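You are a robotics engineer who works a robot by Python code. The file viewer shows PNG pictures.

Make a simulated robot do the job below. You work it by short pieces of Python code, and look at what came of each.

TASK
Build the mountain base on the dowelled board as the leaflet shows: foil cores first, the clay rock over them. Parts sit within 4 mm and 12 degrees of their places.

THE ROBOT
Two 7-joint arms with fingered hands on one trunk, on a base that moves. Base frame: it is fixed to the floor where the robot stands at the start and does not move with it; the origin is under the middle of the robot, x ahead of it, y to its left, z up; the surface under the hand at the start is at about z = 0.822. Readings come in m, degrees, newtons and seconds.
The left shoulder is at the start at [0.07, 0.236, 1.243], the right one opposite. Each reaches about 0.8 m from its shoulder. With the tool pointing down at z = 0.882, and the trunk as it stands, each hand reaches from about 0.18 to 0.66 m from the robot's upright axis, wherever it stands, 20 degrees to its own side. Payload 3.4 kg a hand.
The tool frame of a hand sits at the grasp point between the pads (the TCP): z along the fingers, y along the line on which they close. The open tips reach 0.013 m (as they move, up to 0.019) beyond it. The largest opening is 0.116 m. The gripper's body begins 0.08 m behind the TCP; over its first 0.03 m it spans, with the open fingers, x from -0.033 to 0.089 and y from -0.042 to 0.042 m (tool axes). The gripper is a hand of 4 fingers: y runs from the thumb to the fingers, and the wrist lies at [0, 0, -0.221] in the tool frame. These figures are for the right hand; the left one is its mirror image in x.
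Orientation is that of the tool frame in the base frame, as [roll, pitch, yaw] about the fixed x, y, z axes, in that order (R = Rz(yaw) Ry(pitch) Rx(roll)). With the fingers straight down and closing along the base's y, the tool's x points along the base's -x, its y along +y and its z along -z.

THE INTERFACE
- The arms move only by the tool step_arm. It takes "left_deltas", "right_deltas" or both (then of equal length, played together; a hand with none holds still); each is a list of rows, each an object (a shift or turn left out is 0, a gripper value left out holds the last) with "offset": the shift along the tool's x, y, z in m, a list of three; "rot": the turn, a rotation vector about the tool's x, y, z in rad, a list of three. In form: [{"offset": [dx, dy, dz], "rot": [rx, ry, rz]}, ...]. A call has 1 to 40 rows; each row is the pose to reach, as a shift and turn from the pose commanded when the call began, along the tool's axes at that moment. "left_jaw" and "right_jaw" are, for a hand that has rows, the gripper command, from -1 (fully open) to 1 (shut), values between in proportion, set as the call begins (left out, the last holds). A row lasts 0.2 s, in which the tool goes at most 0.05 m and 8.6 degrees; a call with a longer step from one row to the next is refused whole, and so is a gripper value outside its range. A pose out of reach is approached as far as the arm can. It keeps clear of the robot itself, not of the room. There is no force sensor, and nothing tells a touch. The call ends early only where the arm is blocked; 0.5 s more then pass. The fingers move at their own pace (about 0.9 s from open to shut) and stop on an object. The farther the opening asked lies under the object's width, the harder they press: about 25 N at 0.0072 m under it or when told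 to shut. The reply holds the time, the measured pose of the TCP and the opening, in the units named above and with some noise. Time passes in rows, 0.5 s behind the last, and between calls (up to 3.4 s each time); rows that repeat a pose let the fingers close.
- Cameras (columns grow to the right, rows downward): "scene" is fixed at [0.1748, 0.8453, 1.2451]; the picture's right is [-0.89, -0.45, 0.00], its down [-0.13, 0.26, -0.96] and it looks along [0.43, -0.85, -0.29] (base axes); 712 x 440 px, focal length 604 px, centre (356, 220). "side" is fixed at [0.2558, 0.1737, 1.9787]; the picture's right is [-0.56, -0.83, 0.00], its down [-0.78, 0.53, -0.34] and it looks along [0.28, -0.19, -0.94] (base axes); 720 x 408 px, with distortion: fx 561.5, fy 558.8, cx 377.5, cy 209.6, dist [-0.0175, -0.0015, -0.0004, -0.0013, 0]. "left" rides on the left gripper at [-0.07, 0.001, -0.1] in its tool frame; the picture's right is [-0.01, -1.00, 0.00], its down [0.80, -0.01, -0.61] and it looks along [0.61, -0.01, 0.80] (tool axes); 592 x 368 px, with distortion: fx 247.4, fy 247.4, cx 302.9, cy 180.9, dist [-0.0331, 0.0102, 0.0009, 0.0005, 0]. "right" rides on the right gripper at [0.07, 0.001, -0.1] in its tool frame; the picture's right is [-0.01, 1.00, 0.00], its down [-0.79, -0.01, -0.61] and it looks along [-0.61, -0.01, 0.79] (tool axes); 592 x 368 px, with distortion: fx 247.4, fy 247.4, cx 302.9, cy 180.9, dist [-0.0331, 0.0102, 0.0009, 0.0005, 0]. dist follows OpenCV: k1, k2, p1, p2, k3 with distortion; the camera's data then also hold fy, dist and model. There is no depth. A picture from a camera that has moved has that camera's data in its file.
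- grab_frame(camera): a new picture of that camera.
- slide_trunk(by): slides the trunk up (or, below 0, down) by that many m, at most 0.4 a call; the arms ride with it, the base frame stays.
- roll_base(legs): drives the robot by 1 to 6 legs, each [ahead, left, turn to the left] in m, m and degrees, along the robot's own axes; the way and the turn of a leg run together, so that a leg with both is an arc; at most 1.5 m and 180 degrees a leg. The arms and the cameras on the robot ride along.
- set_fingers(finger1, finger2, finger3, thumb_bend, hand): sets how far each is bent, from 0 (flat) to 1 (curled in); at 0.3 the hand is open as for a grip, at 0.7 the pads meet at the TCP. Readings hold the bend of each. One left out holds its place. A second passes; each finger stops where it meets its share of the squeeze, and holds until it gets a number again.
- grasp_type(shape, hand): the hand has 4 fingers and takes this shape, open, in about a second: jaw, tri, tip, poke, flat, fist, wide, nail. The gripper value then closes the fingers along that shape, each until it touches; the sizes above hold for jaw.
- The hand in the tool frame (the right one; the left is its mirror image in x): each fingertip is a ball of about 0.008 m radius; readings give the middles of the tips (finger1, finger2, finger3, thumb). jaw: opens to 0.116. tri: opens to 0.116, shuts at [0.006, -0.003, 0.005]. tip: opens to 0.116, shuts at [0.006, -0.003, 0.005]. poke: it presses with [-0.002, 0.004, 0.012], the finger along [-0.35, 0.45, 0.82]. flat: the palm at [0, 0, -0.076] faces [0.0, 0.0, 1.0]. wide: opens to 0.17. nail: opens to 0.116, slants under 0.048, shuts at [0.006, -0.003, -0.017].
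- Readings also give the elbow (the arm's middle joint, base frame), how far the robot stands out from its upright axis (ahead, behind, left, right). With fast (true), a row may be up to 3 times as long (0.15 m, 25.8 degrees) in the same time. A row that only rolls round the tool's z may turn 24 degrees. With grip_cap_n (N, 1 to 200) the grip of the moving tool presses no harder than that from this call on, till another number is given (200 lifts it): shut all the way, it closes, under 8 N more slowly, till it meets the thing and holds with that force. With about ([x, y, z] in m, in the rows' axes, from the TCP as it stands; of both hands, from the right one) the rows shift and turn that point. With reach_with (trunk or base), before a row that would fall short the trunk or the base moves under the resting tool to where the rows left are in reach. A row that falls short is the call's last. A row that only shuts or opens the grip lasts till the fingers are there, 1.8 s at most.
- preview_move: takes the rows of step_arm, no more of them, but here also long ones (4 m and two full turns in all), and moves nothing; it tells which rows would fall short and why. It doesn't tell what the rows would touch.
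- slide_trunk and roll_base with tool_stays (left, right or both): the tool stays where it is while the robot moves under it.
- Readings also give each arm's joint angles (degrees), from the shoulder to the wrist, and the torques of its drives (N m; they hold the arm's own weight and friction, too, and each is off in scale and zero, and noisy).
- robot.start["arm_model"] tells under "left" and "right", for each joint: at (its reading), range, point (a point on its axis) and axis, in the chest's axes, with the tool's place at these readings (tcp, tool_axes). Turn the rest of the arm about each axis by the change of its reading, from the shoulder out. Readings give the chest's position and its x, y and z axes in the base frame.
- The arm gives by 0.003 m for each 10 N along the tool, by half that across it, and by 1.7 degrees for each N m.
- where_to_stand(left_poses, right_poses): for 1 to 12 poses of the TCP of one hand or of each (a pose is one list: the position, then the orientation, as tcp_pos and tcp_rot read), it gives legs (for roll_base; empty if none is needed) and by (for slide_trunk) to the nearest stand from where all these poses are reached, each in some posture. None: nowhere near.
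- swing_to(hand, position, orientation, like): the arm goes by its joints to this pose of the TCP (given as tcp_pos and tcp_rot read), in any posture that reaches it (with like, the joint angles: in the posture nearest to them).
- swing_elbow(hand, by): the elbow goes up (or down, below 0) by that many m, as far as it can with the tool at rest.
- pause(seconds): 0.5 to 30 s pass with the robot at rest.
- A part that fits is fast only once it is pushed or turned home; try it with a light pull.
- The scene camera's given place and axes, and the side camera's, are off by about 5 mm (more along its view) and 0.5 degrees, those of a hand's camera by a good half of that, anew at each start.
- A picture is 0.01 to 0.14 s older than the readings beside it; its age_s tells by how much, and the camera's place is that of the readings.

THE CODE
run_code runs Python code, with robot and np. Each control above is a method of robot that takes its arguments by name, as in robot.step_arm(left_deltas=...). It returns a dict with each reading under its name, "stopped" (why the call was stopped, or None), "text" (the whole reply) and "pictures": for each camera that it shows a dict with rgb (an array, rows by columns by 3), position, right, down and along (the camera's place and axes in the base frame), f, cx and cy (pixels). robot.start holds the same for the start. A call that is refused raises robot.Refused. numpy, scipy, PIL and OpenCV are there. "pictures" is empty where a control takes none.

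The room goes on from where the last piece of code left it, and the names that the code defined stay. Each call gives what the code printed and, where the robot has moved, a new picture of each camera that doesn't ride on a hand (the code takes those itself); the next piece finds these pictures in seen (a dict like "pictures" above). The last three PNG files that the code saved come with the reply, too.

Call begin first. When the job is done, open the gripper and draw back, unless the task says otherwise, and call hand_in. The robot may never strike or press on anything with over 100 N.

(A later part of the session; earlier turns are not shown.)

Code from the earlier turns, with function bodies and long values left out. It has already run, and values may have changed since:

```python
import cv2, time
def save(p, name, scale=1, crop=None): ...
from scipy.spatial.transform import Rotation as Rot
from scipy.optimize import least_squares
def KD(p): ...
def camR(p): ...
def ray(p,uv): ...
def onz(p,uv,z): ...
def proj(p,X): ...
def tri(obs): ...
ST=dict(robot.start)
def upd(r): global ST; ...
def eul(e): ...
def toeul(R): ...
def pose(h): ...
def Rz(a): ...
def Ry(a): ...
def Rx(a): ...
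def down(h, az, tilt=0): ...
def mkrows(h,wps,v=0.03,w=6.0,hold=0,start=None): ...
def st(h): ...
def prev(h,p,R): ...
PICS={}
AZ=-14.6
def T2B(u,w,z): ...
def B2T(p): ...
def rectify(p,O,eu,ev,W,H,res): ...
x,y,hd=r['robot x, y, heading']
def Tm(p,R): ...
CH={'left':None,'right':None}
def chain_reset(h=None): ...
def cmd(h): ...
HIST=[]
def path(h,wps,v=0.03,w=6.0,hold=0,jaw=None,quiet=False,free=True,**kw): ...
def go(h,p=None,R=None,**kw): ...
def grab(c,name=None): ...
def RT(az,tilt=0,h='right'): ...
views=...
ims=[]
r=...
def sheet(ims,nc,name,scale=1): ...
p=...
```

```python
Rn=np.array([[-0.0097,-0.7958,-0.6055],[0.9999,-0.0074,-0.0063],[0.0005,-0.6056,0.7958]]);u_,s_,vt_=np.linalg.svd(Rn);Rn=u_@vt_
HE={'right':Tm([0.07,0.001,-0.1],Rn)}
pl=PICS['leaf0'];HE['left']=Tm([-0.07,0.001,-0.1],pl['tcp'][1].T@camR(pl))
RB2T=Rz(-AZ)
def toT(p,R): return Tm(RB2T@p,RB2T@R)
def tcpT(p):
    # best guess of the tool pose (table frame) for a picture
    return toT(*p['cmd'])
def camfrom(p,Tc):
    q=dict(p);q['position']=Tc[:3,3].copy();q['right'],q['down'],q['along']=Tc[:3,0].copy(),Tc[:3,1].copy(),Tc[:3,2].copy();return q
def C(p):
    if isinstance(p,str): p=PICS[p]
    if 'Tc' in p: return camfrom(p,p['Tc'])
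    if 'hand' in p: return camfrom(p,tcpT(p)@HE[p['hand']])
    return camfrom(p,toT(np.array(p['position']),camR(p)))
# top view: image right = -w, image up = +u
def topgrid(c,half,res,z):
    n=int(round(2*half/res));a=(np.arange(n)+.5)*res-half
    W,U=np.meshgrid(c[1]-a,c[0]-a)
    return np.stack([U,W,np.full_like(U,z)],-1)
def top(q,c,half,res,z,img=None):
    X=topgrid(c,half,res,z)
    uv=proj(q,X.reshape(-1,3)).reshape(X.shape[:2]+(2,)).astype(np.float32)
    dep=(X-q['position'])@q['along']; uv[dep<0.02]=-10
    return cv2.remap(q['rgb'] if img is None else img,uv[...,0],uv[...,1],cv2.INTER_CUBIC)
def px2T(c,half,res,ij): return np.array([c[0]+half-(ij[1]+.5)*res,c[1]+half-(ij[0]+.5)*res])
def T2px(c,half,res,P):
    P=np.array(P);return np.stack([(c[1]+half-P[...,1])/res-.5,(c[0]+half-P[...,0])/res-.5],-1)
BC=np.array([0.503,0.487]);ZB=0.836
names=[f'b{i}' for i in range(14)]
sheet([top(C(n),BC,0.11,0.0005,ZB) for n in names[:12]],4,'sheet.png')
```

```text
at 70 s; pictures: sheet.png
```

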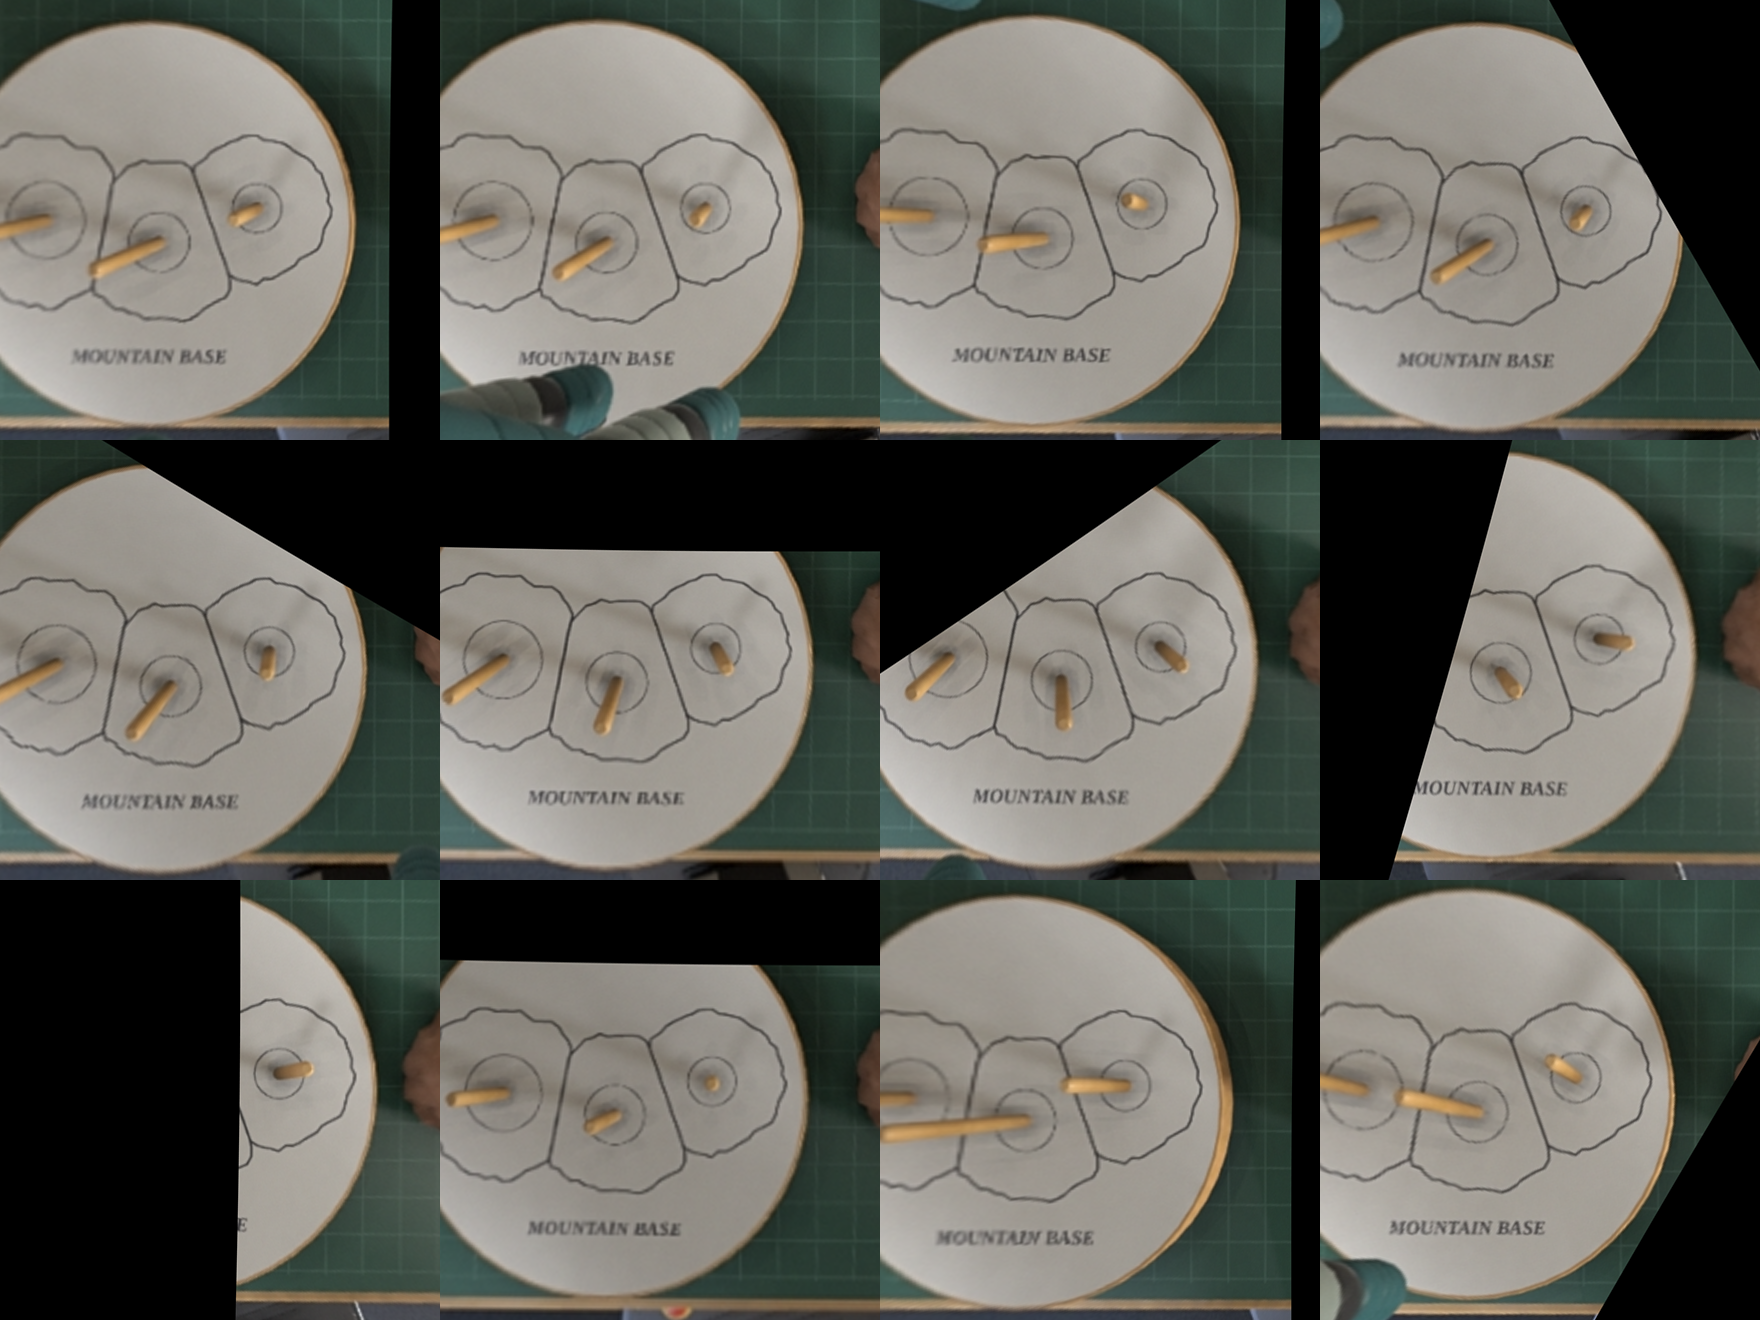

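```python
BC=np.array([0.502,0.518]);BH=0.115;BR=0.0004
def lineimg(t):
    f=t.astype(np.float32);g=f.mean(2)
    bg=cv2.morphologyEx(g,cv2.MORPH_CLOSE,cv2.getStructuringElement(cv2.MORPH_ELLIPSE,(13,13)))
    L=(bg-g)/(bg+10)
    fb=cv2.GaussianBlur(f,(0,0),1.0)
    sat=(fb.max(2)-fb.min(2))/(fb.max(2)+1)
    ok=((sat<0.22)&(bg>60)).astype(np.uint8)
    ok=cv2.erode(ok,np.ones((9,9),np.uint8))
    return cv2.GaussianBlur(L*ok,(0,0),1.2),ok
def matchpts(Lref,okref,L,ok,pts,hw=22,sr=16,thr=0.75):
    out={}
    n=L.shape[0]
    for k,(x,y) in enumerate(pts):
        if min(x,y)<hw+sr or max(x,y)>=n-hw-sr: continue
        t=Lref[y-hw:y+hw+1,x-hw:x+hw+1];s=L[y-hw-sr:y+hw+sr+1,x-hw-sr:x+hw+sr+1]
        m=cv2.matchTemplate(s,t,cv2.TM_CCOEFF_NORMED)
        j,i=np.unravel_index(np.argmax(m),m.shape)
        if m[j,i]<thr or min(i,j)==0 or max(i,j)==2*sr: continue
        xx,yy=x+i-sr,y+j-sr
        if ok[yy-hw:yy+hw+1,xx-hw:xx+hw+1].mean()<0.9*okref[y-hw:y+hw+1,x-hw:x+hw+1].mean(): continue
        g=np.array([m[j,i+1]-m[j,i-1],m[j+1,i]-m[j-1,i]])/2
        H=np.array([[m[j,i+1]+m[j,i-1]-2*m[j,i],(m[j+1,i+1]+m[j-1,i-1]-m[j+1,i-1]-m[j-1,i+1])/4],[0,m[j+1,i]+m[j-1,i]-2*m[j,i]]]);H[1,0]=H[0,1]
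        if np.linalg.eigvalsh(-H)[0]<0.004: continue
        d=-np.linalg.solve(H,g)
        if np.abs(d).max()>1.2: continue
        out[k]=np.array([xx,yy])+d
    return out
def dT(x): return Tm(x[:3]*1e-3,Rot.from_rotvec(np.radians(x[3:6])).as_matrix())
def calib(names,Lref,okref,sr=16):
    global ZB
    pts=cv2.goodFeaturesToTrack(Lref,90,0.02,16,blockSize=15,mask=okref).reshape(-1,2).astype(int)
    pts=[q for q in pts if np.linalg.norm(px2T(BC,BH,BR,q)-BC)<0.097]
    obs=[]
    for n in names:
        q=C(n);L,ok=lineimg(top(q,BC,BH,BR,ZB))
        m=matchpts(Lref,okref,L,ok,pts,sr=sr)
        ks=list(m);obs.append((np.array(ks),np.array([proj(q,[*px2T(BC,BH,BR,m[k]),ZB]) for k in ks])))
    print([len(o[0]) for o in obs],len(pts))
    P0=np.array([px2T(BC,BH,BR,q) for q in pts]);nv=len(names);HE0=HE['right'].copy()
    def unpack(x): return HE0@dT(x[:6]),ZB+x[6]*1e-3,x[7:7+6*nv].reshape(-1,6),P0+x[7+6*nv:].reshape(-1,2)*1e-3
    def f(x):
        he,z,dv,P=unpack(x);o=[x[:3]/5,x[3:6]/1,x[7+6*nv:]/20]
        for n,d,(ks,uv) in zip(names,dv,obs):
            o+=[d[:3]/0.5,d[3:]/0.15]
            if len(ks)==0: continue
            q=camfrom(PICS[n],tcpT(PICS[n])@dT(d)@he)
            o.append(((proj(q,np.c_[P[ks],np.full(len(ks),z)])-uv)/0.25).ravel())
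        return np.concatenate(o)
    s=least_squares(f,np.zeros(7+6*nv+2*len(pts)),loss='soft_l1',max_nfev=25)
    he,z,dv,P=unpack(s.x)
    cov=np.linalg.inv(s.jac.T@s.jac);print('sd',np.sqrt(np.diag(cov))[:7])
    print('he',s.x[:7],'res',np.median(np.abs(s.fun))*0.25);print(np.round(dv,2))
    HE['right']=he;ZB=z
    for n,d in zip(names,dv): PICS[n]['Tc']=tcpT(PICS[n])@dT(d)@he
    print(he,z)
def boardref(names):
    Ls=[];oks=[];ts=[]
    for n in names:
        t=top(C(n),BC,BH,BR,ZB);L,ok=lineimg(t);Ls.append(L);oks.append(ok)
    Ls=np.array(Ls);oks=np.array(oks)
    return (Ls.sum(0)/np.maximum(oks.sum(0),1)).astype(np.float32),(oks.sum(0)>1).astype(np.uint8)
Lref,okref=lineimg(top(C('b2'),BC,BH,BR,ZB))
calib(names,Lref,okref,sr=18)
Lref,okref=boardref(names)
calib(names,Lref,okref,sr=5)
Lref,okref=boardref(names)
save(np.uint8(np.clip(255-Lref*600,0,255)),'ref.png',2)
```

```text
[59, 56, 76, 56, 58, 18, 2, 0, 0, 43, 2, 60, 58, 66] 77
sd [0.5946 1.2389 1.879  0.0927 0.2615 0.3694 2.15  ]
he [-2.1294  0.9002 -0.4083 -0.0173  0.0188  0.0882 19.6183] res 0.052797564515252304
[[ 0.04  0.01  0.46 -0.26  0.15  0.08]
 [-0.66  0.82  0.2  -0.06  0.01  0.12]
 [ 0.31  0.27  0.4   0.16 -0.05  0.07]
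 [ 0.22 -0.53 -0.11  0.13 -0.02 -0.14]
 [ 0.43 -0.33 -0.01  0.02  0.01  0.07]
 [-0.12 -0.43  0.37  0.04 -0.04 -0.05]
 [-4.12  3.97 -0.18 -0.07 -0.09 -0.14]
 [-0.    0.    0.    0.    0.   -0.  ]
 [ 0.   -0.   -0.   -0.    0.   -0.  ]
 [ 0.04 -0.51  0.11  0.15  0.03 -0.04]
 [-0.25 -2.37 -8.27  0.57 -0.48  0.03]
 [-0.04 -0.05 -0.25 -0.27  0.11  0.07]
 [ 0.01  0.01  0.15 -0.07 -0.02 -0.03]
 [ 0.42 -0.01  0.23 -0.12  0.2  -0.08]]
[[-0.0107 -0.7956 -0.6058  0.0696]
 [ 0.9999 -0.0089 -0.006  -0.0011]
 [-0.0007 -0.6058  0.7956 -0.1009]
 [ 0.      0.      0.      1.    ]] 0.8556183134427303
[46, 41, 48, 40, 44, 45, 3, 30, 12, 47, 3, 48, 44, 48] 71
sd [0.4844 1.0328 1.546  0.0797 0.2388 0.3294 1.9427]
he [-0.6075  0.8215 -1.5873  0.1103  0.1125  0.0205  0.1633] res 0.03393536528240147
[[ 0.11 -0.15  0.21 -0.21  0.13  0.1 ]
 [-0.36  0.59  0.39 -0.06  0.02  0.1 ]
 [ 0.41  0.35  0.55  0.2  -0.03  0.08]
 [ 0.21 -0.49 -0.11  0.11 -0.06 -0.13]
 [ 0.46 -0.16 -0.02 -0.02 -0.04  0.08]
 [-0.23 -0.27  0.07 -0.01 -0.07 -0.12]
 [-3.12  4.33  0.22 -0.15 -0.07 -0.2 ]
 [ 0.14  0.22 -0.57 -0.01  0.04 -0.09]
 [ 0.46 -0.52 -0.38  0.06  0.04 -0.05]
 [-0.08  0.   -0.62  0.18  0.02 -0.02]
 [-4.47 -0.74 -0.32  0.05 -0.24  0.17]
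 [-0.04  0.06 -0.26 -0.13  0.1   0.11]
 [-0.17  0.11  0.25  0.06 -0.05  0.01]
 [ 0.49  0.11  0.38 -0.08  0.19 -0.08]]
[[-0.0098 -0.7967 -0.6043  0.0699]
 [ 0.9999 -0.0093 -0.004  -0.0017]
 [-0.0025 -0.6043  0.7968 -0.1026]
 [ 0.      0.      0.      1.    ]] 0.8557816313468243
at 70 s; pictures: ref.png
```

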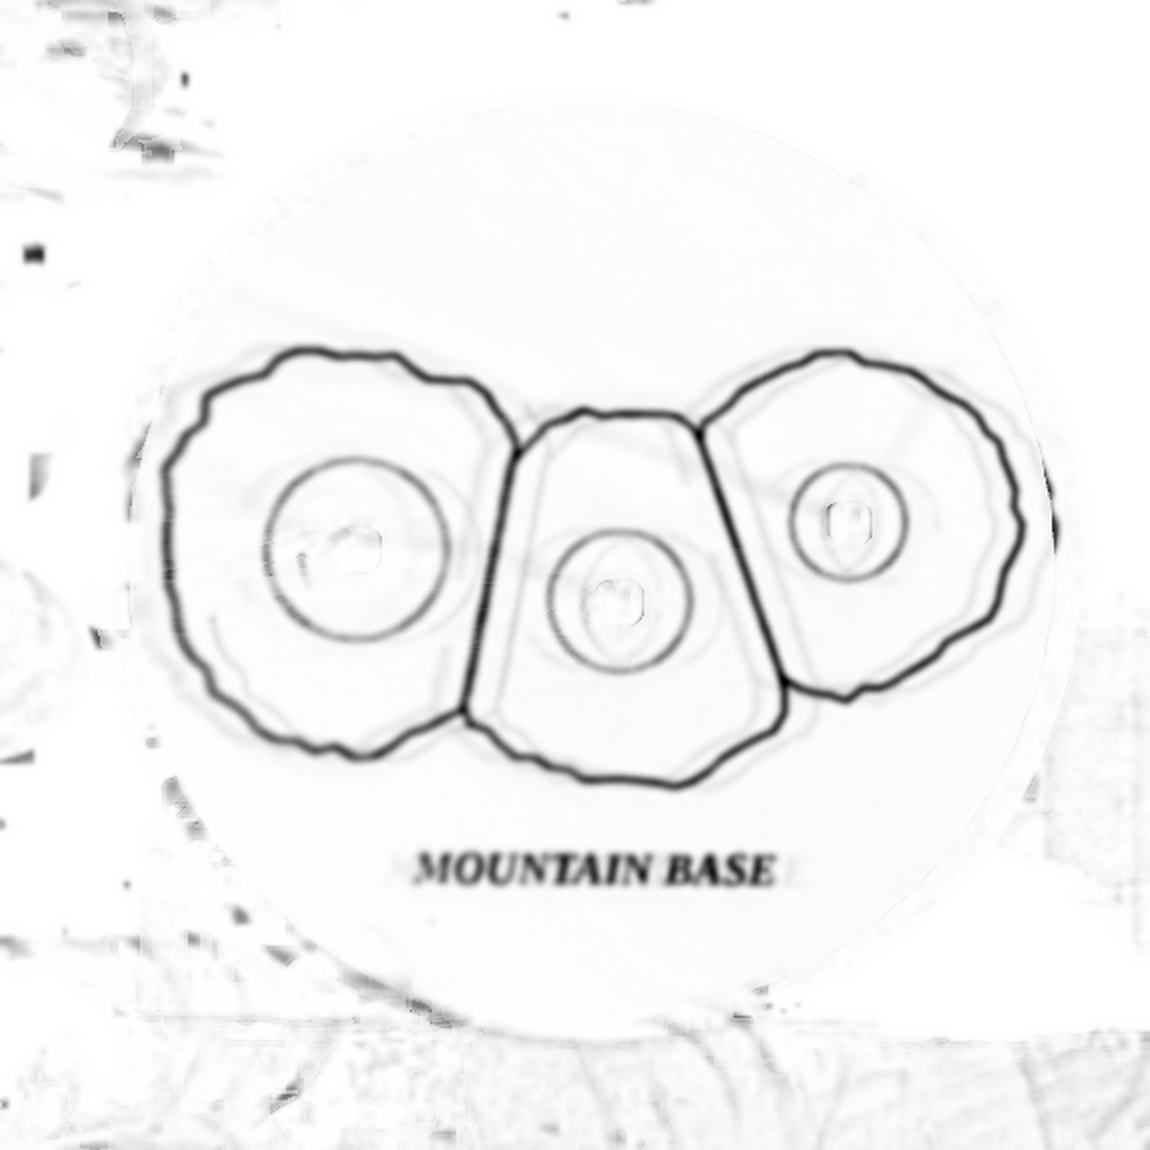

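```python
for n in names: PICS[n].pop('Tc',None)
calib(names,Lref,okref,sr=8)
Lref,okref=boardref(names)
ims=[top(C(n),(0.52,0.42),0.2,0.0007,ZB-0.013) for n in ['b0','b1','b7','b8','b9','b11']]
sheet(ims,3,'sheet.png')
```

```text
[47, 45, 50, 43, 51, 49, 45, 35, 15, 50, 50, 50, 47, 52] 74
sd [0.4498 0.8441 1.3021 0.0708 0.2145 0.2762 1.394 ]
he [ 0.0689  0.4707 -0.3916  0.0553 -0.0188 -0.0407  1.2187] res 0.0372060398459908
[[-0.06 -0.1   0.3  -0.25  0.12  0.07]
 [-0.24  0.7   0.41 -0.05  0.02  0.08]
 [ 0.43  0.36  0.47  0.2   0.    0.08]
 [ 0.19 -0.4  -0.05  0.06 -0.09 -0.13]
 [ 0.37 -0.03 -0.   -0.07 -0.08  0.05]
 [-0.36 -0.07  0.09 -0.04 -0.12 -0.12]
 [ 0.26 -0.05  0.    0.09  0.12 -0.06]
 [-0.15  0.32 -0.53 -0.02 -0.01 -0.09]
 [ 0.09 -0.45 -0.4   0.05 -0.01 -0.06]
 [-0.13 -0.02 -0.41  0.1   0.   -0.03]
 [-0.21 -0.27 -0.14  0.02 -0.08  0.18]
 [-0.15  0.05 -0.33 -0.13  0.07  0.11]
 [-0.33  0.03  0.2   0.07 -0.06  0.02]
 [ 0.45  0.11  0.28 -0.1   0.17 -0.08]]
[[-0.0095 -0.7973 -0.6035  0.0697]
 [ 1.     -0.0086 -0.0043 -0.0017]
 [-0.0018 -0.6035  0.7974 -0.1032]
 [ 0.      0.      0.      1.    ]] 0.8570003066107714
at 70 s; pictures: sheet.png
```

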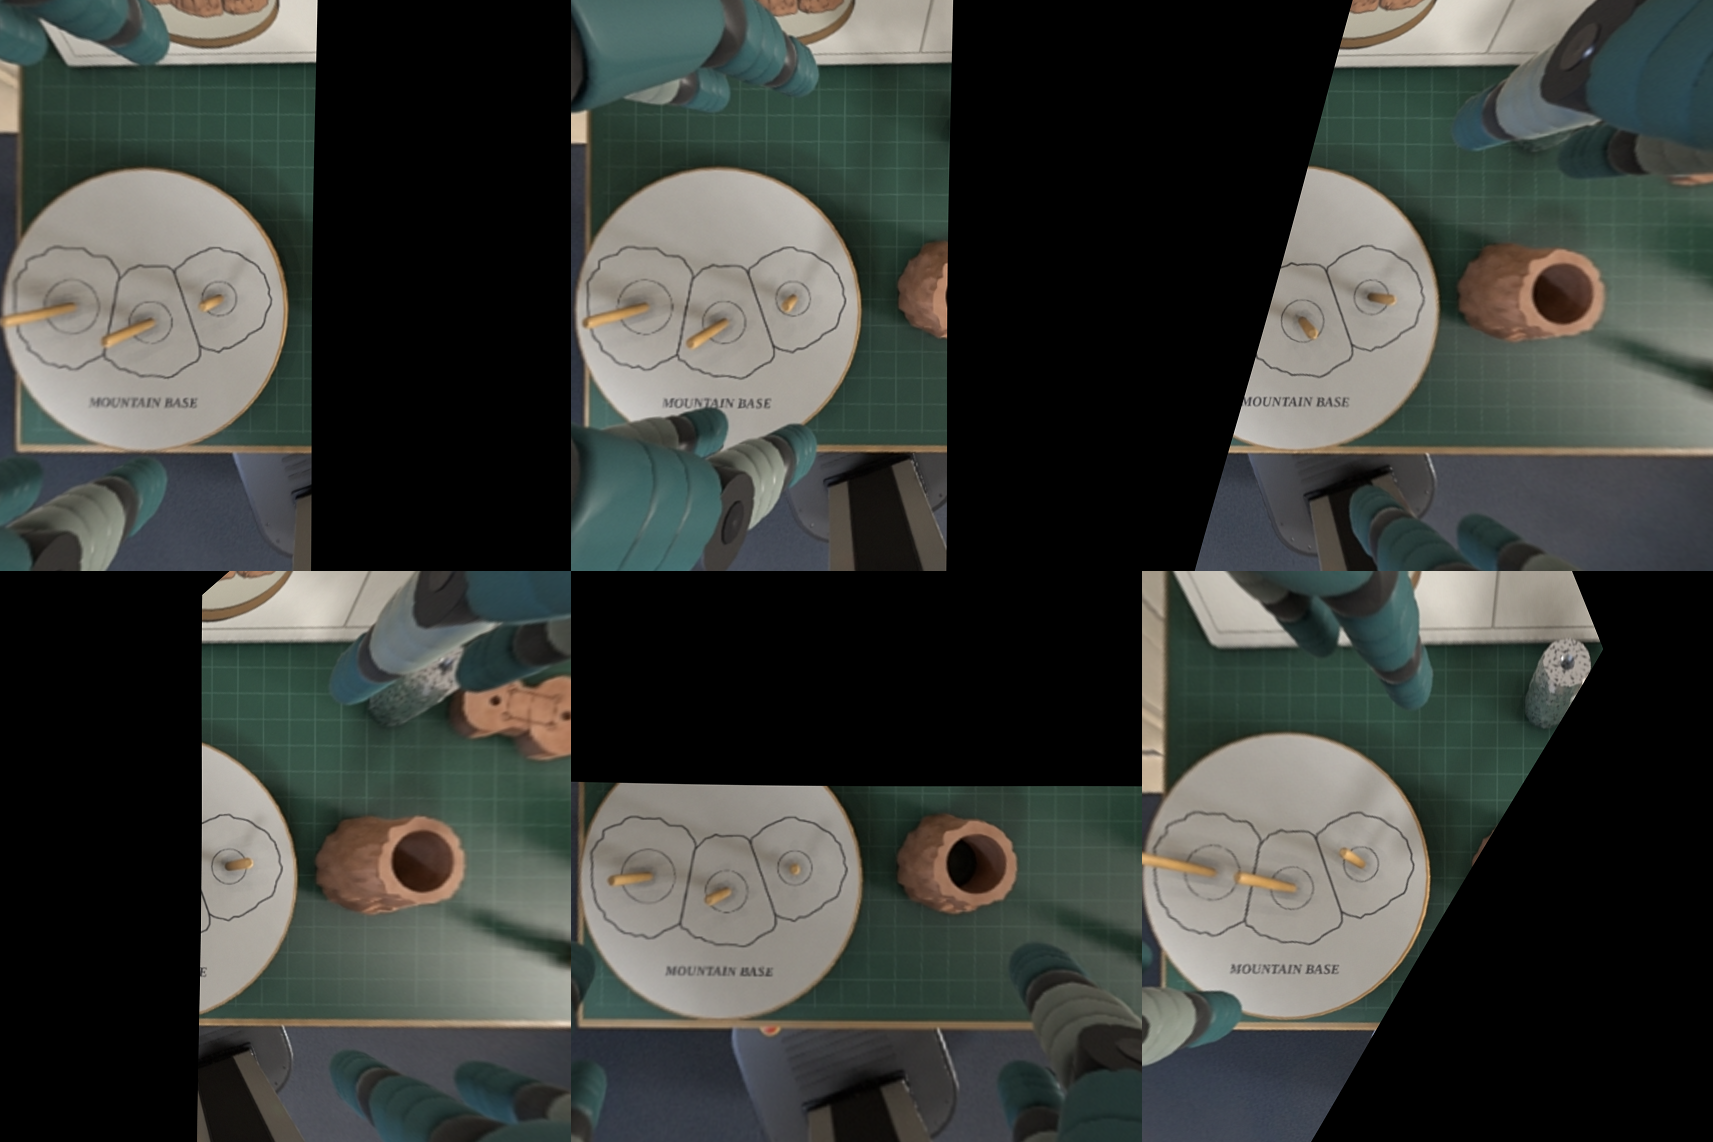

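```python
def survey(pre,views,h='right',nc=3):
    ims=[]
    for i,(u,w,z,az,ti) in enumerate(views):
        r=go(h,T2B(u,w,z),RT(az,ti,h),hold=1,w=8)
        p=grab(h,f'{pre}{i}');ims.append(p['rgb'])
    sheet(ims,nc,'sheet.png')
survey('g',[(0.51,0.39,0.96,90,-10),(0.52,0.33,0.96,90,0),(0.53,0.37,0.96,40,0),(0.62,0.33,0.96,40,0),(0.62,0.27,0.96,90,0),(0.60,0.27,0.97,150,-10),(0.59,0.31,0.98,190,-20),(0.48,0.35,0.97,180,0),(0.47,0.34,0.97,240,0),(0.58,0.32,0.97,270,0),(0.54,0.22,1.05,250,0),(0.54,0.30,1.12,150,-10)])
```

```text
right T [0.5096 0.3905 0.9593] meas-cmd mm [-0.4  0.4 -0.7] deg [-0.2 -0.1  0.1] w 0.1157 q [82.0, 32.6, -92.2, 104.5, -98.1, 95.2, 91.7] t 71.8
right T [0.5196 0.3293 0.9598] meas-cmd mm [-0.4 -0.7 -0.2] deg [-0.1 -0.1 -0.2] w 0.1157 q [81.2, 53.0, -91.3, 117.4, -98.8, 85.1, 84.6] t 73.2
right T [0.5306 0.3691 0.9589] meas-cmd mm [ 0.7 -0.9 -1. ] deg [ 0.1 -0.1 -0.2] w 0.1157 q [78.8, 44.3, -88.0, 110.0, -99.9, 87.1, 135.5] t 75.2
right T [0.6197 0.3304 0.9589] meas-cmd mm [-0.3  0.4 -1. ] deg [-0.  -0.1 -0. ] w 0.1157 q [79.8, 45.8, -87.3, 93.0, -97.6, 85.6, 116.9] t 77.3
right T [0.6197 0.2714 0.9599] meas-cmd mm [-0.3  1.3  0. ] deg [ 0.3  0.2 -0. ] w 0.1157 q [79.3, 56.7, -87.3, 98.8, -96.6, 84.3, 61.9] t 79.1
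right T [0.6002 0.2691 0.97  ] meas-cmd mm [ 0.2 -0.9 -0. ] deg [-0.2  0.  -0.2] w 0.1157 q [83.8, 58.3, -92.7, 111.2, -105.9, 86.2, 13.8] t 81.4
right T [0.5895 0.311  0.9797] meas-cmd mm [-0.4  1.  -0.3] deg [-0.2 -0.   0. ] w 0.1157 q [83.7, 60.0, -94.7, 121.9, -117.7, 77.3, -14.7] t 83.2
right T [0.4807 0.3513 0.9701] meas-cmd mm [0.6 1.1 0. ] deg [ 0.1 -0.3  0.2] w 0.1157 q [80.7, 49.6, -91.2, 123.0, -100.0, 86.2, 3.3] t 84.7
right T [0.4701 0.3403 0.97  ] meas-cmd mm [ 0.1  0.3 -0. ] deg [ 0.  -0.   0.1] w 0.1157 q [82.4, 51.9, -93.7, 126.0, -99.7, 84.9, -55.9] t 86.7
right T [0.5802 0.32   0.9699] meas-cmd mm [ 0.1 -0.  -0.1] deg [ 0.1 -0.1  0.1] w 0.1157 q [83.5, 51.4, -92.4, 104.8, -96.0, 83.6, -106.8] t 88.2
right T [0.5415 0.2205 1.0499] meas-cmd mm [ 1.4  0.5 -0.1] deg [-0.  -0.  -0.1] w 0.1157 q [89.9, 75.0, -85.8, 123.1, -87.9, 93.4, -92.3] t 89.9
right T [0.5398 0.3014 1.1197] meas-cmd mm [-0.3  1.3 -0.3] deg [-0.   0.2 -0.1] w 0.1157 q [101.7, 54.9, -85.6, 119.6, -86.4, 102.8, 23.9] t 93.0
at 93 s; pictures: scene, side, sheet.png
```

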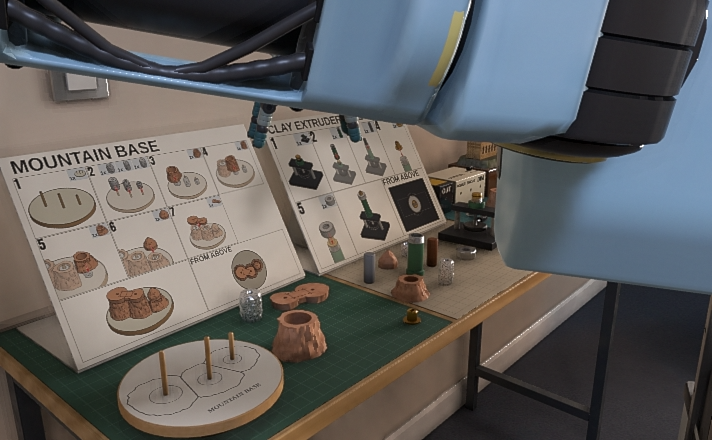

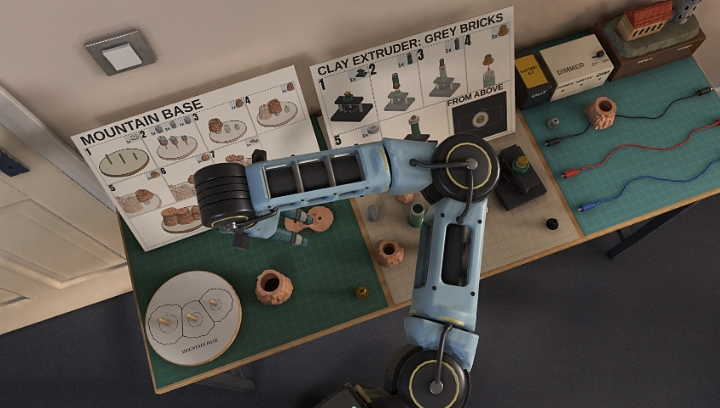

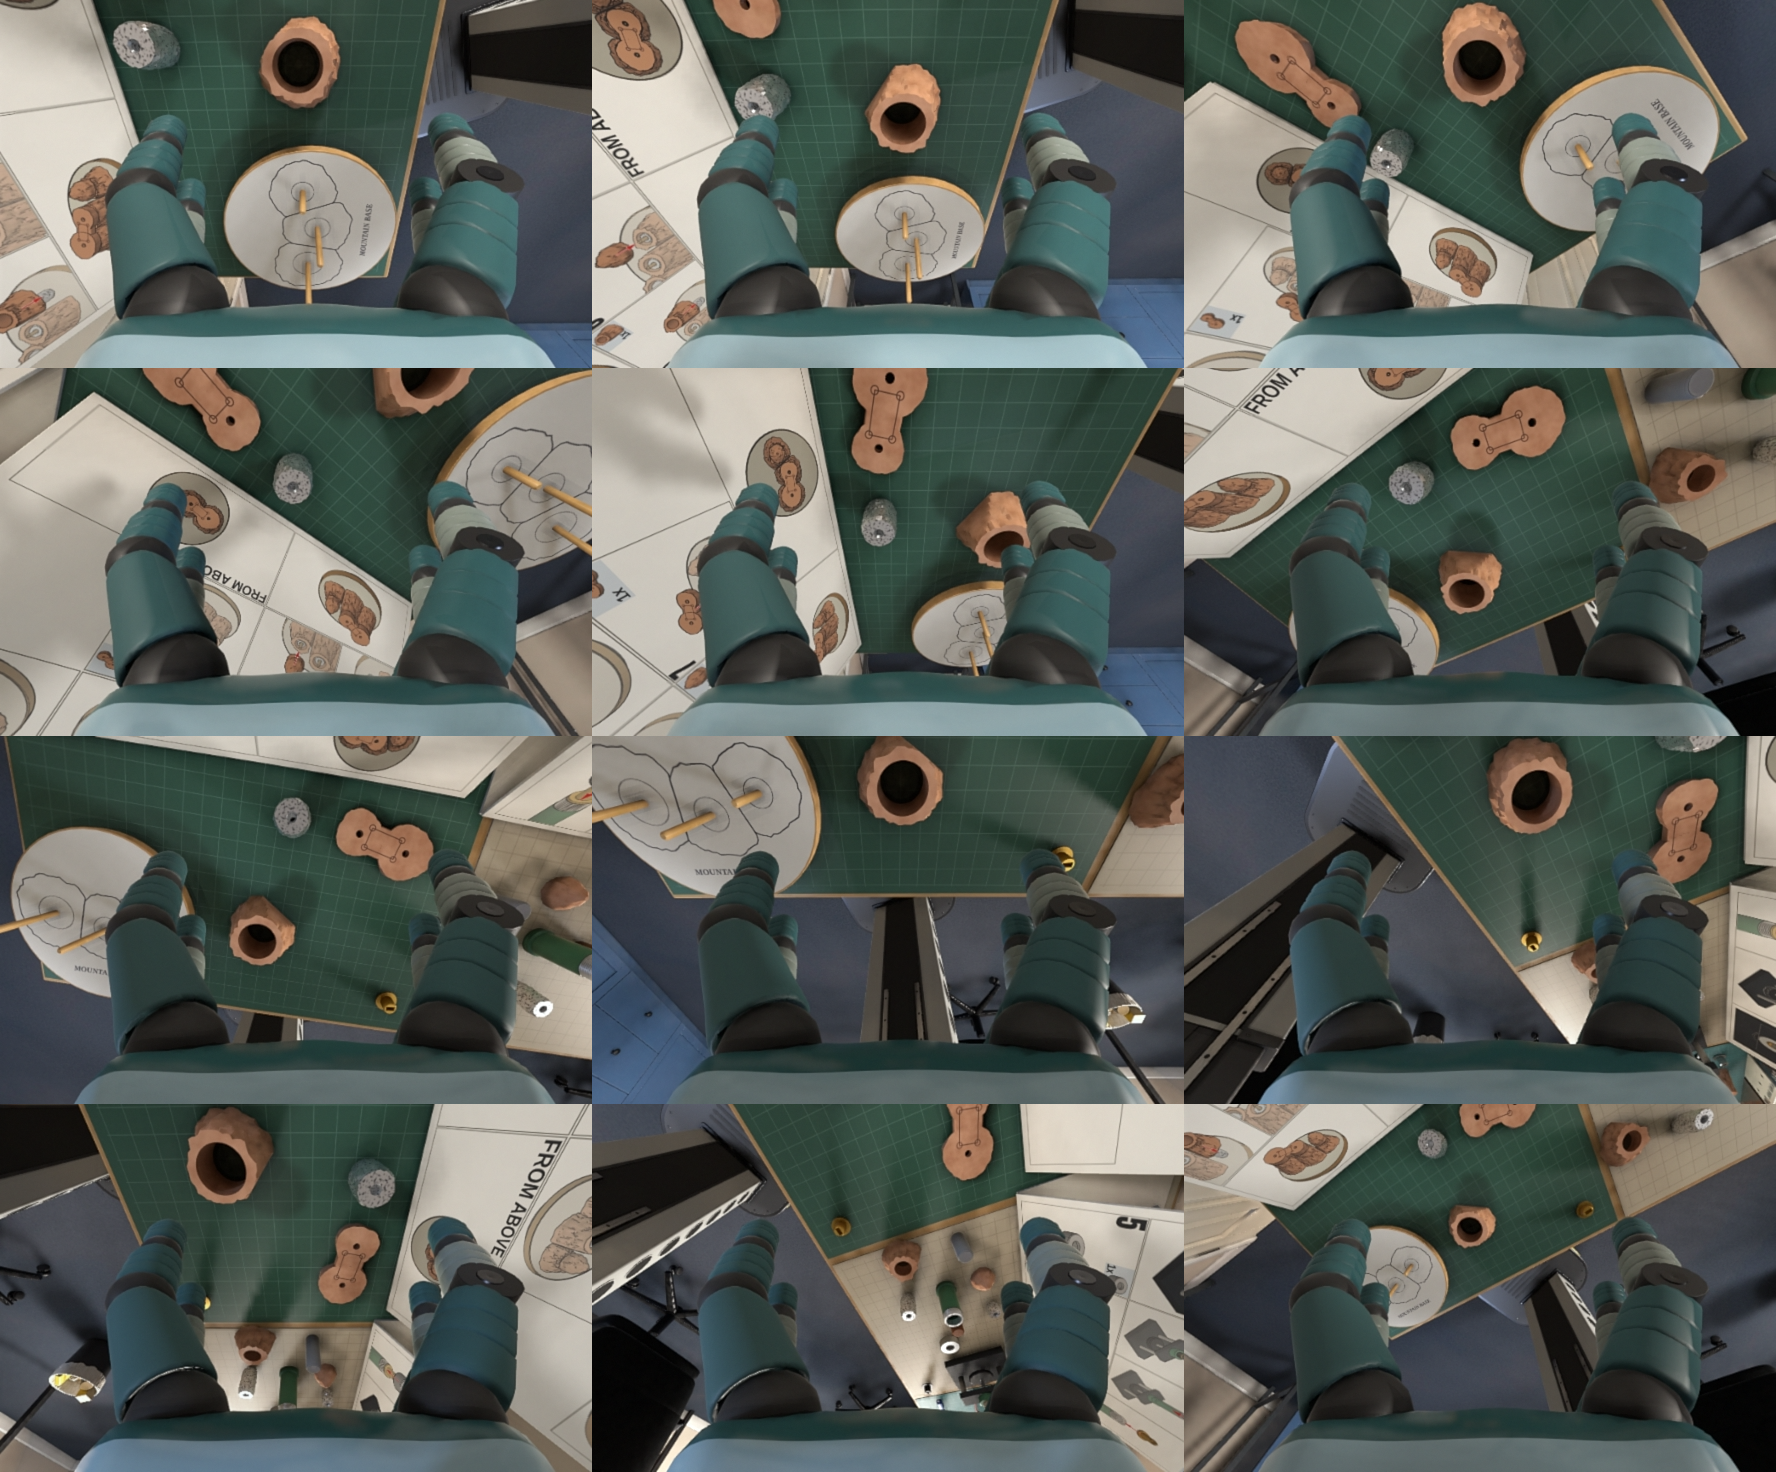

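```python
from scipy import ndimage as ndi
from scipy.sparse import lil_matrix
ZT=0.842
def gridpts(q,c,half,z,sign=1,res=0.0005,thr=0.62,col='green',maxd=0.33):
    t=top(q,c,half,res,z).astype(np.float32);g=t.mean(2)
    g=cv2.GaussianBlur(g,(0,0),1.0);hp=sign*(g-cv2.medianBlur(np.uint8(np.clip(g,0,255)),15).astype(np.float32))
    fb=cv2.GaussianBlur(t,(0,0),1.5)
    if col=='green': ok=(fb[...,1]>fb[...,0]*1.08)&(fb[...,1]>fb[...,2]*1.07)&(g>20)
    elif col=='tan': ok=(fb[...,0]>fb[...,1])&(fb[...,0]<fb[...,1]*1.25)&(fb[...,1]>fb[...,2]*1.05)&(fb[...,1]<fb[...,2]*1.45)&(g>40)
    elif col=='teal': ok=(fb[...,1]>fb[...,0]*1.15)&(g>25)
    ok=cv2.erode(ok.astype(np.uint8),np.ones((21,21),np.uint8))
    a=np.arange(-12,13);l=np.exp(-a**2/(2*1.7**2));tm=np.maximum(l[:,None],l[None,:]).astype(np.float32)
    m=cv2.matchTemplate(cv2.copyMakeBorder(hp,12,12,12,12,cv2.BORDER_CONSTANT),tm,cv2.TM_CCOEFF_NORMED)
    pk=(m==ndi.maximum_filter(m,21))&(m>thr)&(ok>0);pk[[0,-1]]=0;pk[:,[0,-1]]=0
    out=[]
    for j,i in zip(*np.nonzero(pk)):
        cx=m[j,i+1]+m[j,i-1]-2*m[j,i];cy=m[j+1,i]+m[j-1,i]-2*m[j,i]
        if cx>-0.01 or cy>-0.01: continue
        P=px2T(c,half,res,(i-(m[j,i+1]-m[j,i-1])/2/cx,j-(m[j+1,i]-m[j-1,i])/2/cy))
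        if np.linalg.norm(np.r_[P,z]-q['position'])<maxd: out.append(P)
    return np.array(out).reshape(-1,2)
gn=[f'g{i}' for i in range(12)]
import itertools
GP={}
for n in names+gn:
    GP[n]=gridpts(C(n),(0.55,0.38),0.25,ZT)
def phase(P,s=0.02): return np.angle(np.exp(2j*np.pi*P/s).mean(0))/2/np.pi*s*1e3, np.abs(np.exp(2j*np.pi*P/s).mean(0))
for n in GP:
    if len(GP[n]): print(n,len(GP[n]),*phase(GP[n]))
A=np.vstack(list(GP.values()))
im=np.zeros((1000,1000,3),np.uint8)
for P in T2px((0.55,0.38),0.25,0.0005,A): cv2.circle(im,(int(P[0]),int(P[1])),1,(255,255,255),-1)
save(im,'gp.png')
```

```text
b0 99 [1.757  4.1146] [0.2904 0.1353]
b1 144 [ 0.0478 -9.4473] [0.1468 0.1823]
b2 65 [-2.4335  7.9109] [0.2761 0.3783]
b3 53 [-1.1578 -3.2586] [0.3618 0.3372]
b4 76 [-2.3409 -3.8278] [0.3485 0.3019]
b5 63 [-4.7722  1.5659] [0.196  0.0898]
b6 100 [ 1.2502 -0.2495] [0.1739 0.2791]
b7 119 [-2.4072 -1.0189] [0.2351 0.2463]
b8 132 [-3.0818 -3.743 ] [0.2903 0.0815]
b9 59 [-8.4892 -6.236 ] [0.3255 0.4218]
b10 82 [-2.6856  1.9661] [0.4323 0.3633]
b11 109 [-4.5093  9.4478] [0.4054 0.1011]
b12 132 [-5.8443 -4.8262] [0.3195 0.0579]
b13 40 [-3.4909  4.8077] [0.5043 0.3826]
g0 144 [-2.175   4.3431] [0.138  0.2098]
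g1 199 [-1.4363  3.4455] [0.1718 0.0805]
g2 184 [-4.3749 -0.7243] [0.2027 0.1353]
g3 141 [ 3.334  -3.1412] [0.2717 0.0564]
g4 201 [-9.1524  1.9666] [0.171 0.11 ]
g5 242 [-5.5157  7.0764] [0.1609 0.1042]
g6 308 [ 8.7692 -5.6073] [0.1259 0.1434]
g7 164 [-5.5093 -1.4925] [0.3333 0.0906]
g8 197 [ 9.8873 -1.1279] [0.1201 0.1229]
g9 202 [ 8.6416 -1.8899] [0.0907 0.0851]
g10 78 [ 9.2341 -9.0915] [0.386  0.4087]
at 93 s; pictures: gp.png
```

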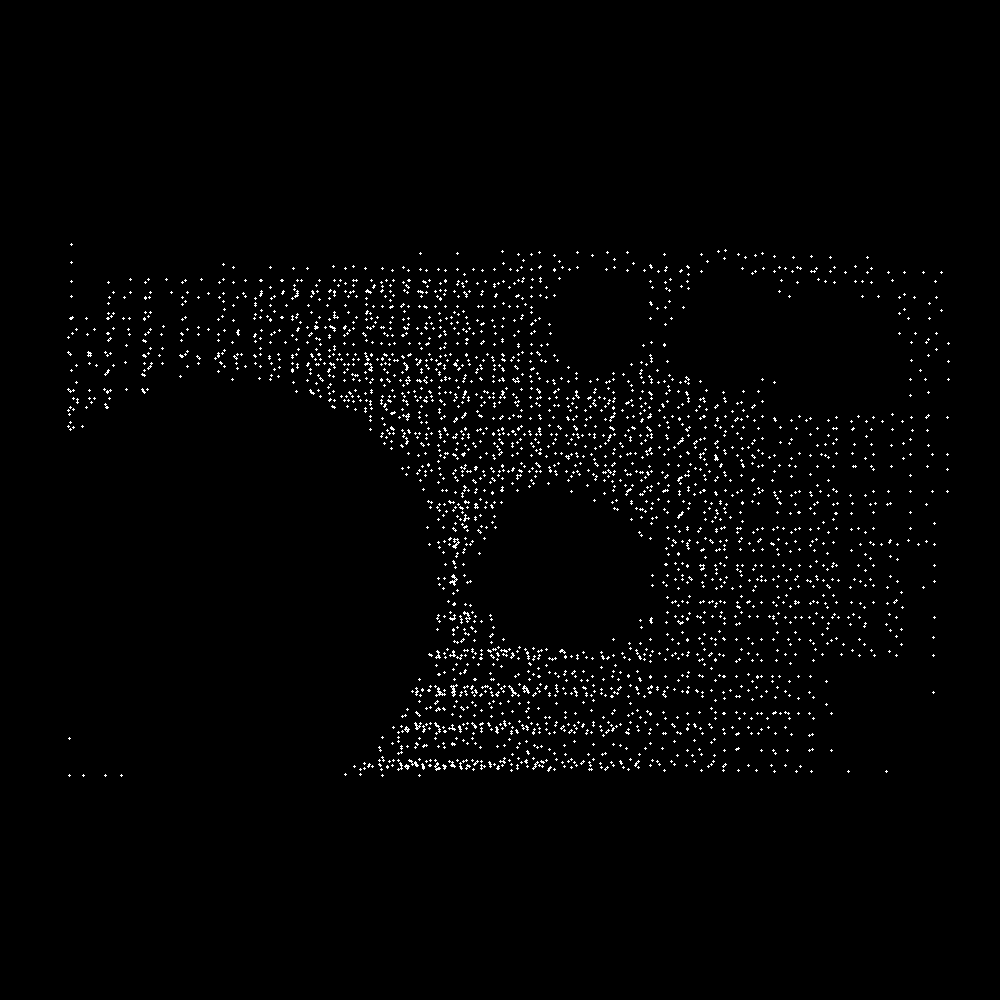

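```python
UV={n:proj(C(n),np.c_[GP[n],np.full(len(GP[n]),ZT)]) for n in GP if len(GP[n])>1}
for z in np.arange(0.816,0.830,0.002):
    A=np.vstack([onz(C(n),UV[n],z)[:,:2] for n in UV])
    best=max(((phase(A@Rz(a)[:2,:2],s)[1].mean(),a,s) for a in np.arange(-1,1.01,0.1) for s in np.arange(0.0195,0.0206,0.0001)))
    print(round(z,3),best)
```

```text
0.816 (np.float64(0.4352453438264082), np.float64(-0.5000000000000001), np.float64(0.020499999999999994))
0.818 (np.float64(0.47213291229539545), np.float64(-0.5000000000000001), np.float64(0.020299999999999995))
0.82 (np.float64(0.4981008049254201), np.float64(-0.40000000000000013), np.float64(0.020199999999999996))
0.822 (np.float64(0.5072874082205027), np.float64(-0.40000000000000013), np.float64(0.019999999999999997))
0.824 (np.float64(0.5029234441790158), np.float64(-0.30000000000000016), np.float64(0.019899999999999998))
0.826 (np.float64(0.4804467039280549), np.float64(-0.30000000000000016), np.float64(0.019799999999999998))
0.828 (np.float64(0.4444170100999292), np.float64(-0.20000000000000018), np.float64(0.0196))
0.83 (np.float64(0.39757114032496477), np.float64(-0.1000000000000002), np.float64(0.0195))
at 93 s; pictures: none, as the robot has not moved
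```

```python
ZT=0.822
for n in names+gn: GP[n]=gridpts(C(n),(0.55,0.38),0.25,ZT,thr=0.72,maxd=0.38)
A=np.vstack(list(GP.values()));ga=-0.4
g0=phase(A@Rz(ga)[:2,:2])[0]*1e-3;print(g0,phase(A@Rz(ga)[:2,:2])[1])
GRID=np.array([g0[0],g0[1],ga])
def gobs(n,G,P,z,tol=0.0025):
    Q=P@Rz(G[2])[:2,:2]-G[:2];k=np.round(Q/0.02);ok=np.linalg.norm(Q-k*0.02,axis=1)<tol
    if ok.sum()<2: return np.zeros((0,2)),np.zeros((0,2))
    return k[ok],proj(C(n),np.c_[P[ok],np.full(ok.sum(),z)])
def gxyz(G,k,z): return np.c_[(k*0.02+G[:2])@Rz(G[2])[:2,:2].T,np.full(len(k),z)]
def bobs(n,sr=6):
    q=C(n);L,ok=lineimg(top(q,BC,BH,BR,ZB))
    m=matchpts(Lref,okref,L,ok,BPTS,sr=sr);ks=list(m)
    if len(ks)<5: return np.zeros(0,int),np.zeros((0,2))
    return np.array(ks),np.array([proj(q,[*px2T(BC,BH,BR,m[k]),ZB]) for k in ks])
def setpts():
    global BPTS
    pts=cv2.goodFeaturesToTrack(Lref,90,0.02,16,blockSize=15,mask=okref).reshape(-1,2).astype(int)
    BPTS=[q for q in pts if np.linalg.norm(px2T(BC,BH,BR,q)-BC)<0.088]
def joint(ns):
    global ZB,ZT,GRID
    setpts()
    BO=[bobs(n) for n in ns];GO=[gobs(n,GRID,gridpts(C(n),(0.55,0.38),0.25,ZT,thr=0.72,maxd=0.38),ZT) for n in ns]
    print([(len(b[0]),len(g[0])) for b,g in zip(BO,GO)])
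    P0=np.array([px2T(BC,BH,BR,q) for q in BPTS]);nv=len(ns);HE0=HE['right'].copy()
    def unpack(x): return HE0@dT(x[:6]),ZB+x[6]*1e-3,ZT+x[7]*1e-3,GRID+x[8:11]*[1e-3,1e-3,1],x[11:11+6*nv].reshape(-1,6),P0+x[11+6*nv:].reshape(-1,2)*1e-3
    def f(x):
        he,zb,zt,G,dv,P=unpack(x);o=[x[:3]/5,x[3:6]/1,x[11+6*nv:]/20]
        for n,d,(ks,uv),(k,guv) in zip(ns,dv,BO,GO):
            o+=[d[:3]/0.45,d[3:]/0.15]
            q=camfrom(PICS[n],tcpT(PICS[n])@dT(d)@he)
            if len(ks): o.append(((proj(q,np.c_[P[ks],np.full(len(ks),zb)])-uv)/0.25).ravel())
            if len(k): o.append(((proj(q,gxyz(G,k,zt))-guv)/0.3).ravel())
        return np.concatenate(o)
    s=least_squares(f,np.zeros(11+6*nv+2*len(BPTS)),loss='soft_l1',max_nfev=12)
    he,ZB,ZT,GRID,dv,P=unpack(s.x)
    cov=np.linalg.inv(s.jac.T@s.jac);print('sd',np.sqrt(np.diag(cov))[:8])
    print('x',s.x[:11],'res',np.median(np.abs(s.fun))*0.25);print(np.round(dv,2))
    HE['right']=he
    for n,d in zip(ns,dv): PICS[n]['Tc']=tcpT(PICS[n])@dT(d)@he
    print(he,ZB,ZT,GRID)
t0=time.time();joint(names+gn);Lref,okref=boardref(names);print(time.time()-t0)
```

```text
[ 0.005  -0.0085] [0.9777 0.9553]
[(42, 55), (38, 67), (42, 34), (40, 27), (41, 35), (43, 32), (38, 52), (28, 65), (9, 71), (43, 48), (41, 43), (42, 54), (38, 65), (42, 23), (42, 74), (36, 99), (18, 96), (21, 68), (0, 98), (0, 113), (16, 157), (29, 77), (0, 92), (0, 92), (0, 87), (28, 0)]
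sd [0.1643 0.5388 0.7431 0.0421 0.0573 0.0717 0.903  0.9028]
x [ 0.2506 -0.0368 -0.0643 -0.0379 -0.019  -0.0251  0.0316  0.7912  0.6121 -0.8993  0.0866] res 0.04628014933513214
[[-0.08 -0.25  0.19 -0.25  0.21  0.08]
 [-0.12  0.6   0.37 -0.02  0.06  0.11]
 [ 0.49  0.47  0.46  0.35  0.06  0.14]
 [ 0.15 -0.32 -0.04  0.17 -0.   -0.11]
 [ 0.37 -0.04  0.   -0.02 -0.01  0.1 ]
 [-0.42 -0.38  0.01 -0.16 -0.02 -0.14]
 [ 0.25 -0.25  0.07  0.04  0.16 -0.11]
 [ 0.07  0.18 -0.41 -0.04 -0.11 -0.14]
 [ 0.31 -0.64 -0.31 -0.05 -0.15 -0.16]
 [-0.22 -0.09 -0.36  0.1   0.08 -0.02]
 [-0.16 -0.38 -0.28  0.04  0.02  0.25]
 [-0.18 -0.09 -0.49 -0.1   0.19  0.13]
 [-0.19 -0.07  0.18  0.11 -0.09  0.04]
 [ 0.42  0.02  0.19 -0.04  0.29 -0.06]
 [-0.02  0.72 -0.37  0.04 -0.08 -0.12]
 [ 0.36  0.26 -0.1   0.03  0.06  0.06]
 [-0.22 -0.31  0.46  0.16 -0.19  0.22]
 [-0.45  0.05  0.2   0.04 -0.14  0.06]
 [-0.09  0.36  0.23 -0.09 -0.41  0.06]
 [ 0.16  0.57  0.74 -0.24  0.1   0.08]
 [-0.32 -0.06  0.12 -0.06 -0.03 -0.1 ]
 [ 0.16 -0.62 -0.22  0.09  0.15 -0.07]
 [ 0.35 -0.12 -0.41  0.05 -0.06 -0.09]
 [-0.11  0.31  0.14 -0.03  0.11 -0.14]
 [-0.19  0.24 -0.15 -0.02 -0.11  0.08]
 [-0.11  0.07 -0.1  -0.05 -0.2  -0.05]]
[[-0.0093 -0.7969 -0.604   0.0698]
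 [ 1.     -0.0082 -0.0046 -0.0014]
 [-0.0012 -0.604   0.797  -0.1033]
 [ 0.      0.      0.      1.    ]] 0.8570318760502251 0.8227911505878694 [ 0.0056 -0.0094 -0.3134]
64.1372275352478
at 93 s; pictures: none, as the robot has not moved
```

```python
def samp(img,uv):
    uv=np.asarray(uv,np.float32);sh=uv.shape[:-1]
    f=uv.reshape(-1,2)
    if img.ndim==2: return ndi.map_coordinates(img.astype(np.float32),[f[:,1],f[:,0]],order=1,mode='nearest').reshape(sh)
    return np.stack([ndi.map_coordinates(img[...,k].astype(np.float32),[f[:,1],f[:,0]],order=1,mode='nearest').reshape(sh) for k in range(3)],-1)
from scipy.optimize import minimize
th=np.linspace(0,2*np.pi,120,endpoint=False);CS=np.c_[np.cos(th),np.sin(th)]
DOW=[]
for (x,y,r) in [(178,274,45),(310,300,36),(424,261,29)]:
    s=minimize(lambda a:-samp(Lref,a[:2]+a[2]*CS).mean(),[x,y,r],method='Nelder-Mead',options=dict(initial_simplex=np.array([x,y,r])+np.vstack([np.zeros(3),np.eye(3)])))
    DOW.append(px2T(BC,BH,BR,s.x[:2]));print(DOW[-1],s.x[2]*BR*2)
DOW=np.array(DOW);print(np.linalg.norm(np.diff(DOW,axis=0),axis=1))
def ring(c,r,z,n=60):
    t=np.linspace(0,2*np.pi,n);return np.c_[c[0]+r*np.cos(t),c[1]+r*np.sin(t),np.full(n,z)]
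def view(q,X,half,scale,curves=(),pts=(),label=None):
    # enlarged crop round the 3D point X with curves drawn on
    c=proj(q,X) if len(X)==3 else np.array(X)
    n=int(2*half*scale);M=np.array([[scale,0,n/2-scale*c[0]],[0,scale,n/2-scale*c[1]]],float)
    im=cv2.warpAffine(q['rgb'],M,(n,n),flags=cv2.INTER_CUBIC)
    cols=[(255,0,0),(0,255,255),(255,255,0),(255,0,255),(0,255,0),(0,128,255)]
    for i,cu in enumerate(curves):
        uv=proj(q,cu).reshape(-1,2)@M[:,:2].T+M[:,2]
        cv2.polylines(im,[np.int32(np.round(uv*16))],False,cols[i%6],1,cv2.LINE_AA,4)
    for i,P in enumerate(pts):
        uv=(proj(q,P) if len(P)==3 else np.array(P))@M[:,:2].T+M[:,2];cv2.drawMarker(im,(int(round(uv[0])),int(round(uv[1]))),cols[i%6],cv2.MARKER_CROSS,9,1)
    if label: cv2.putText(im,label,(4,16),0,0.55,(255,255,255),1,cv2.LINE_AA)
    return im
ims=[]
for n in ['b10','b11','b12','g3','b5','g7']:
    cs=[]
    for k,hh in enumerate([0.056,0.056,0.038]):
        cs+= [ring(DOW[k],0.003,ZB+hh),np.array([[*DOW[k],ZB],[*DOW[k],ZB+hh]])]
    ims.append(view(C(n),[*DOW[1],ZB+0.03],90,3.2,cs,label=n))
sheet(ims,3,'sheet.png')
```

```text
[0.5071 0.5611] 0.03574023740682021
[0.4968 0.5087] 0.027774585055182155
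[0.5125 0.4632] 0.022695463680488144
[0.0535 0.0482]
at 93 s; pictures: sheet.png
```

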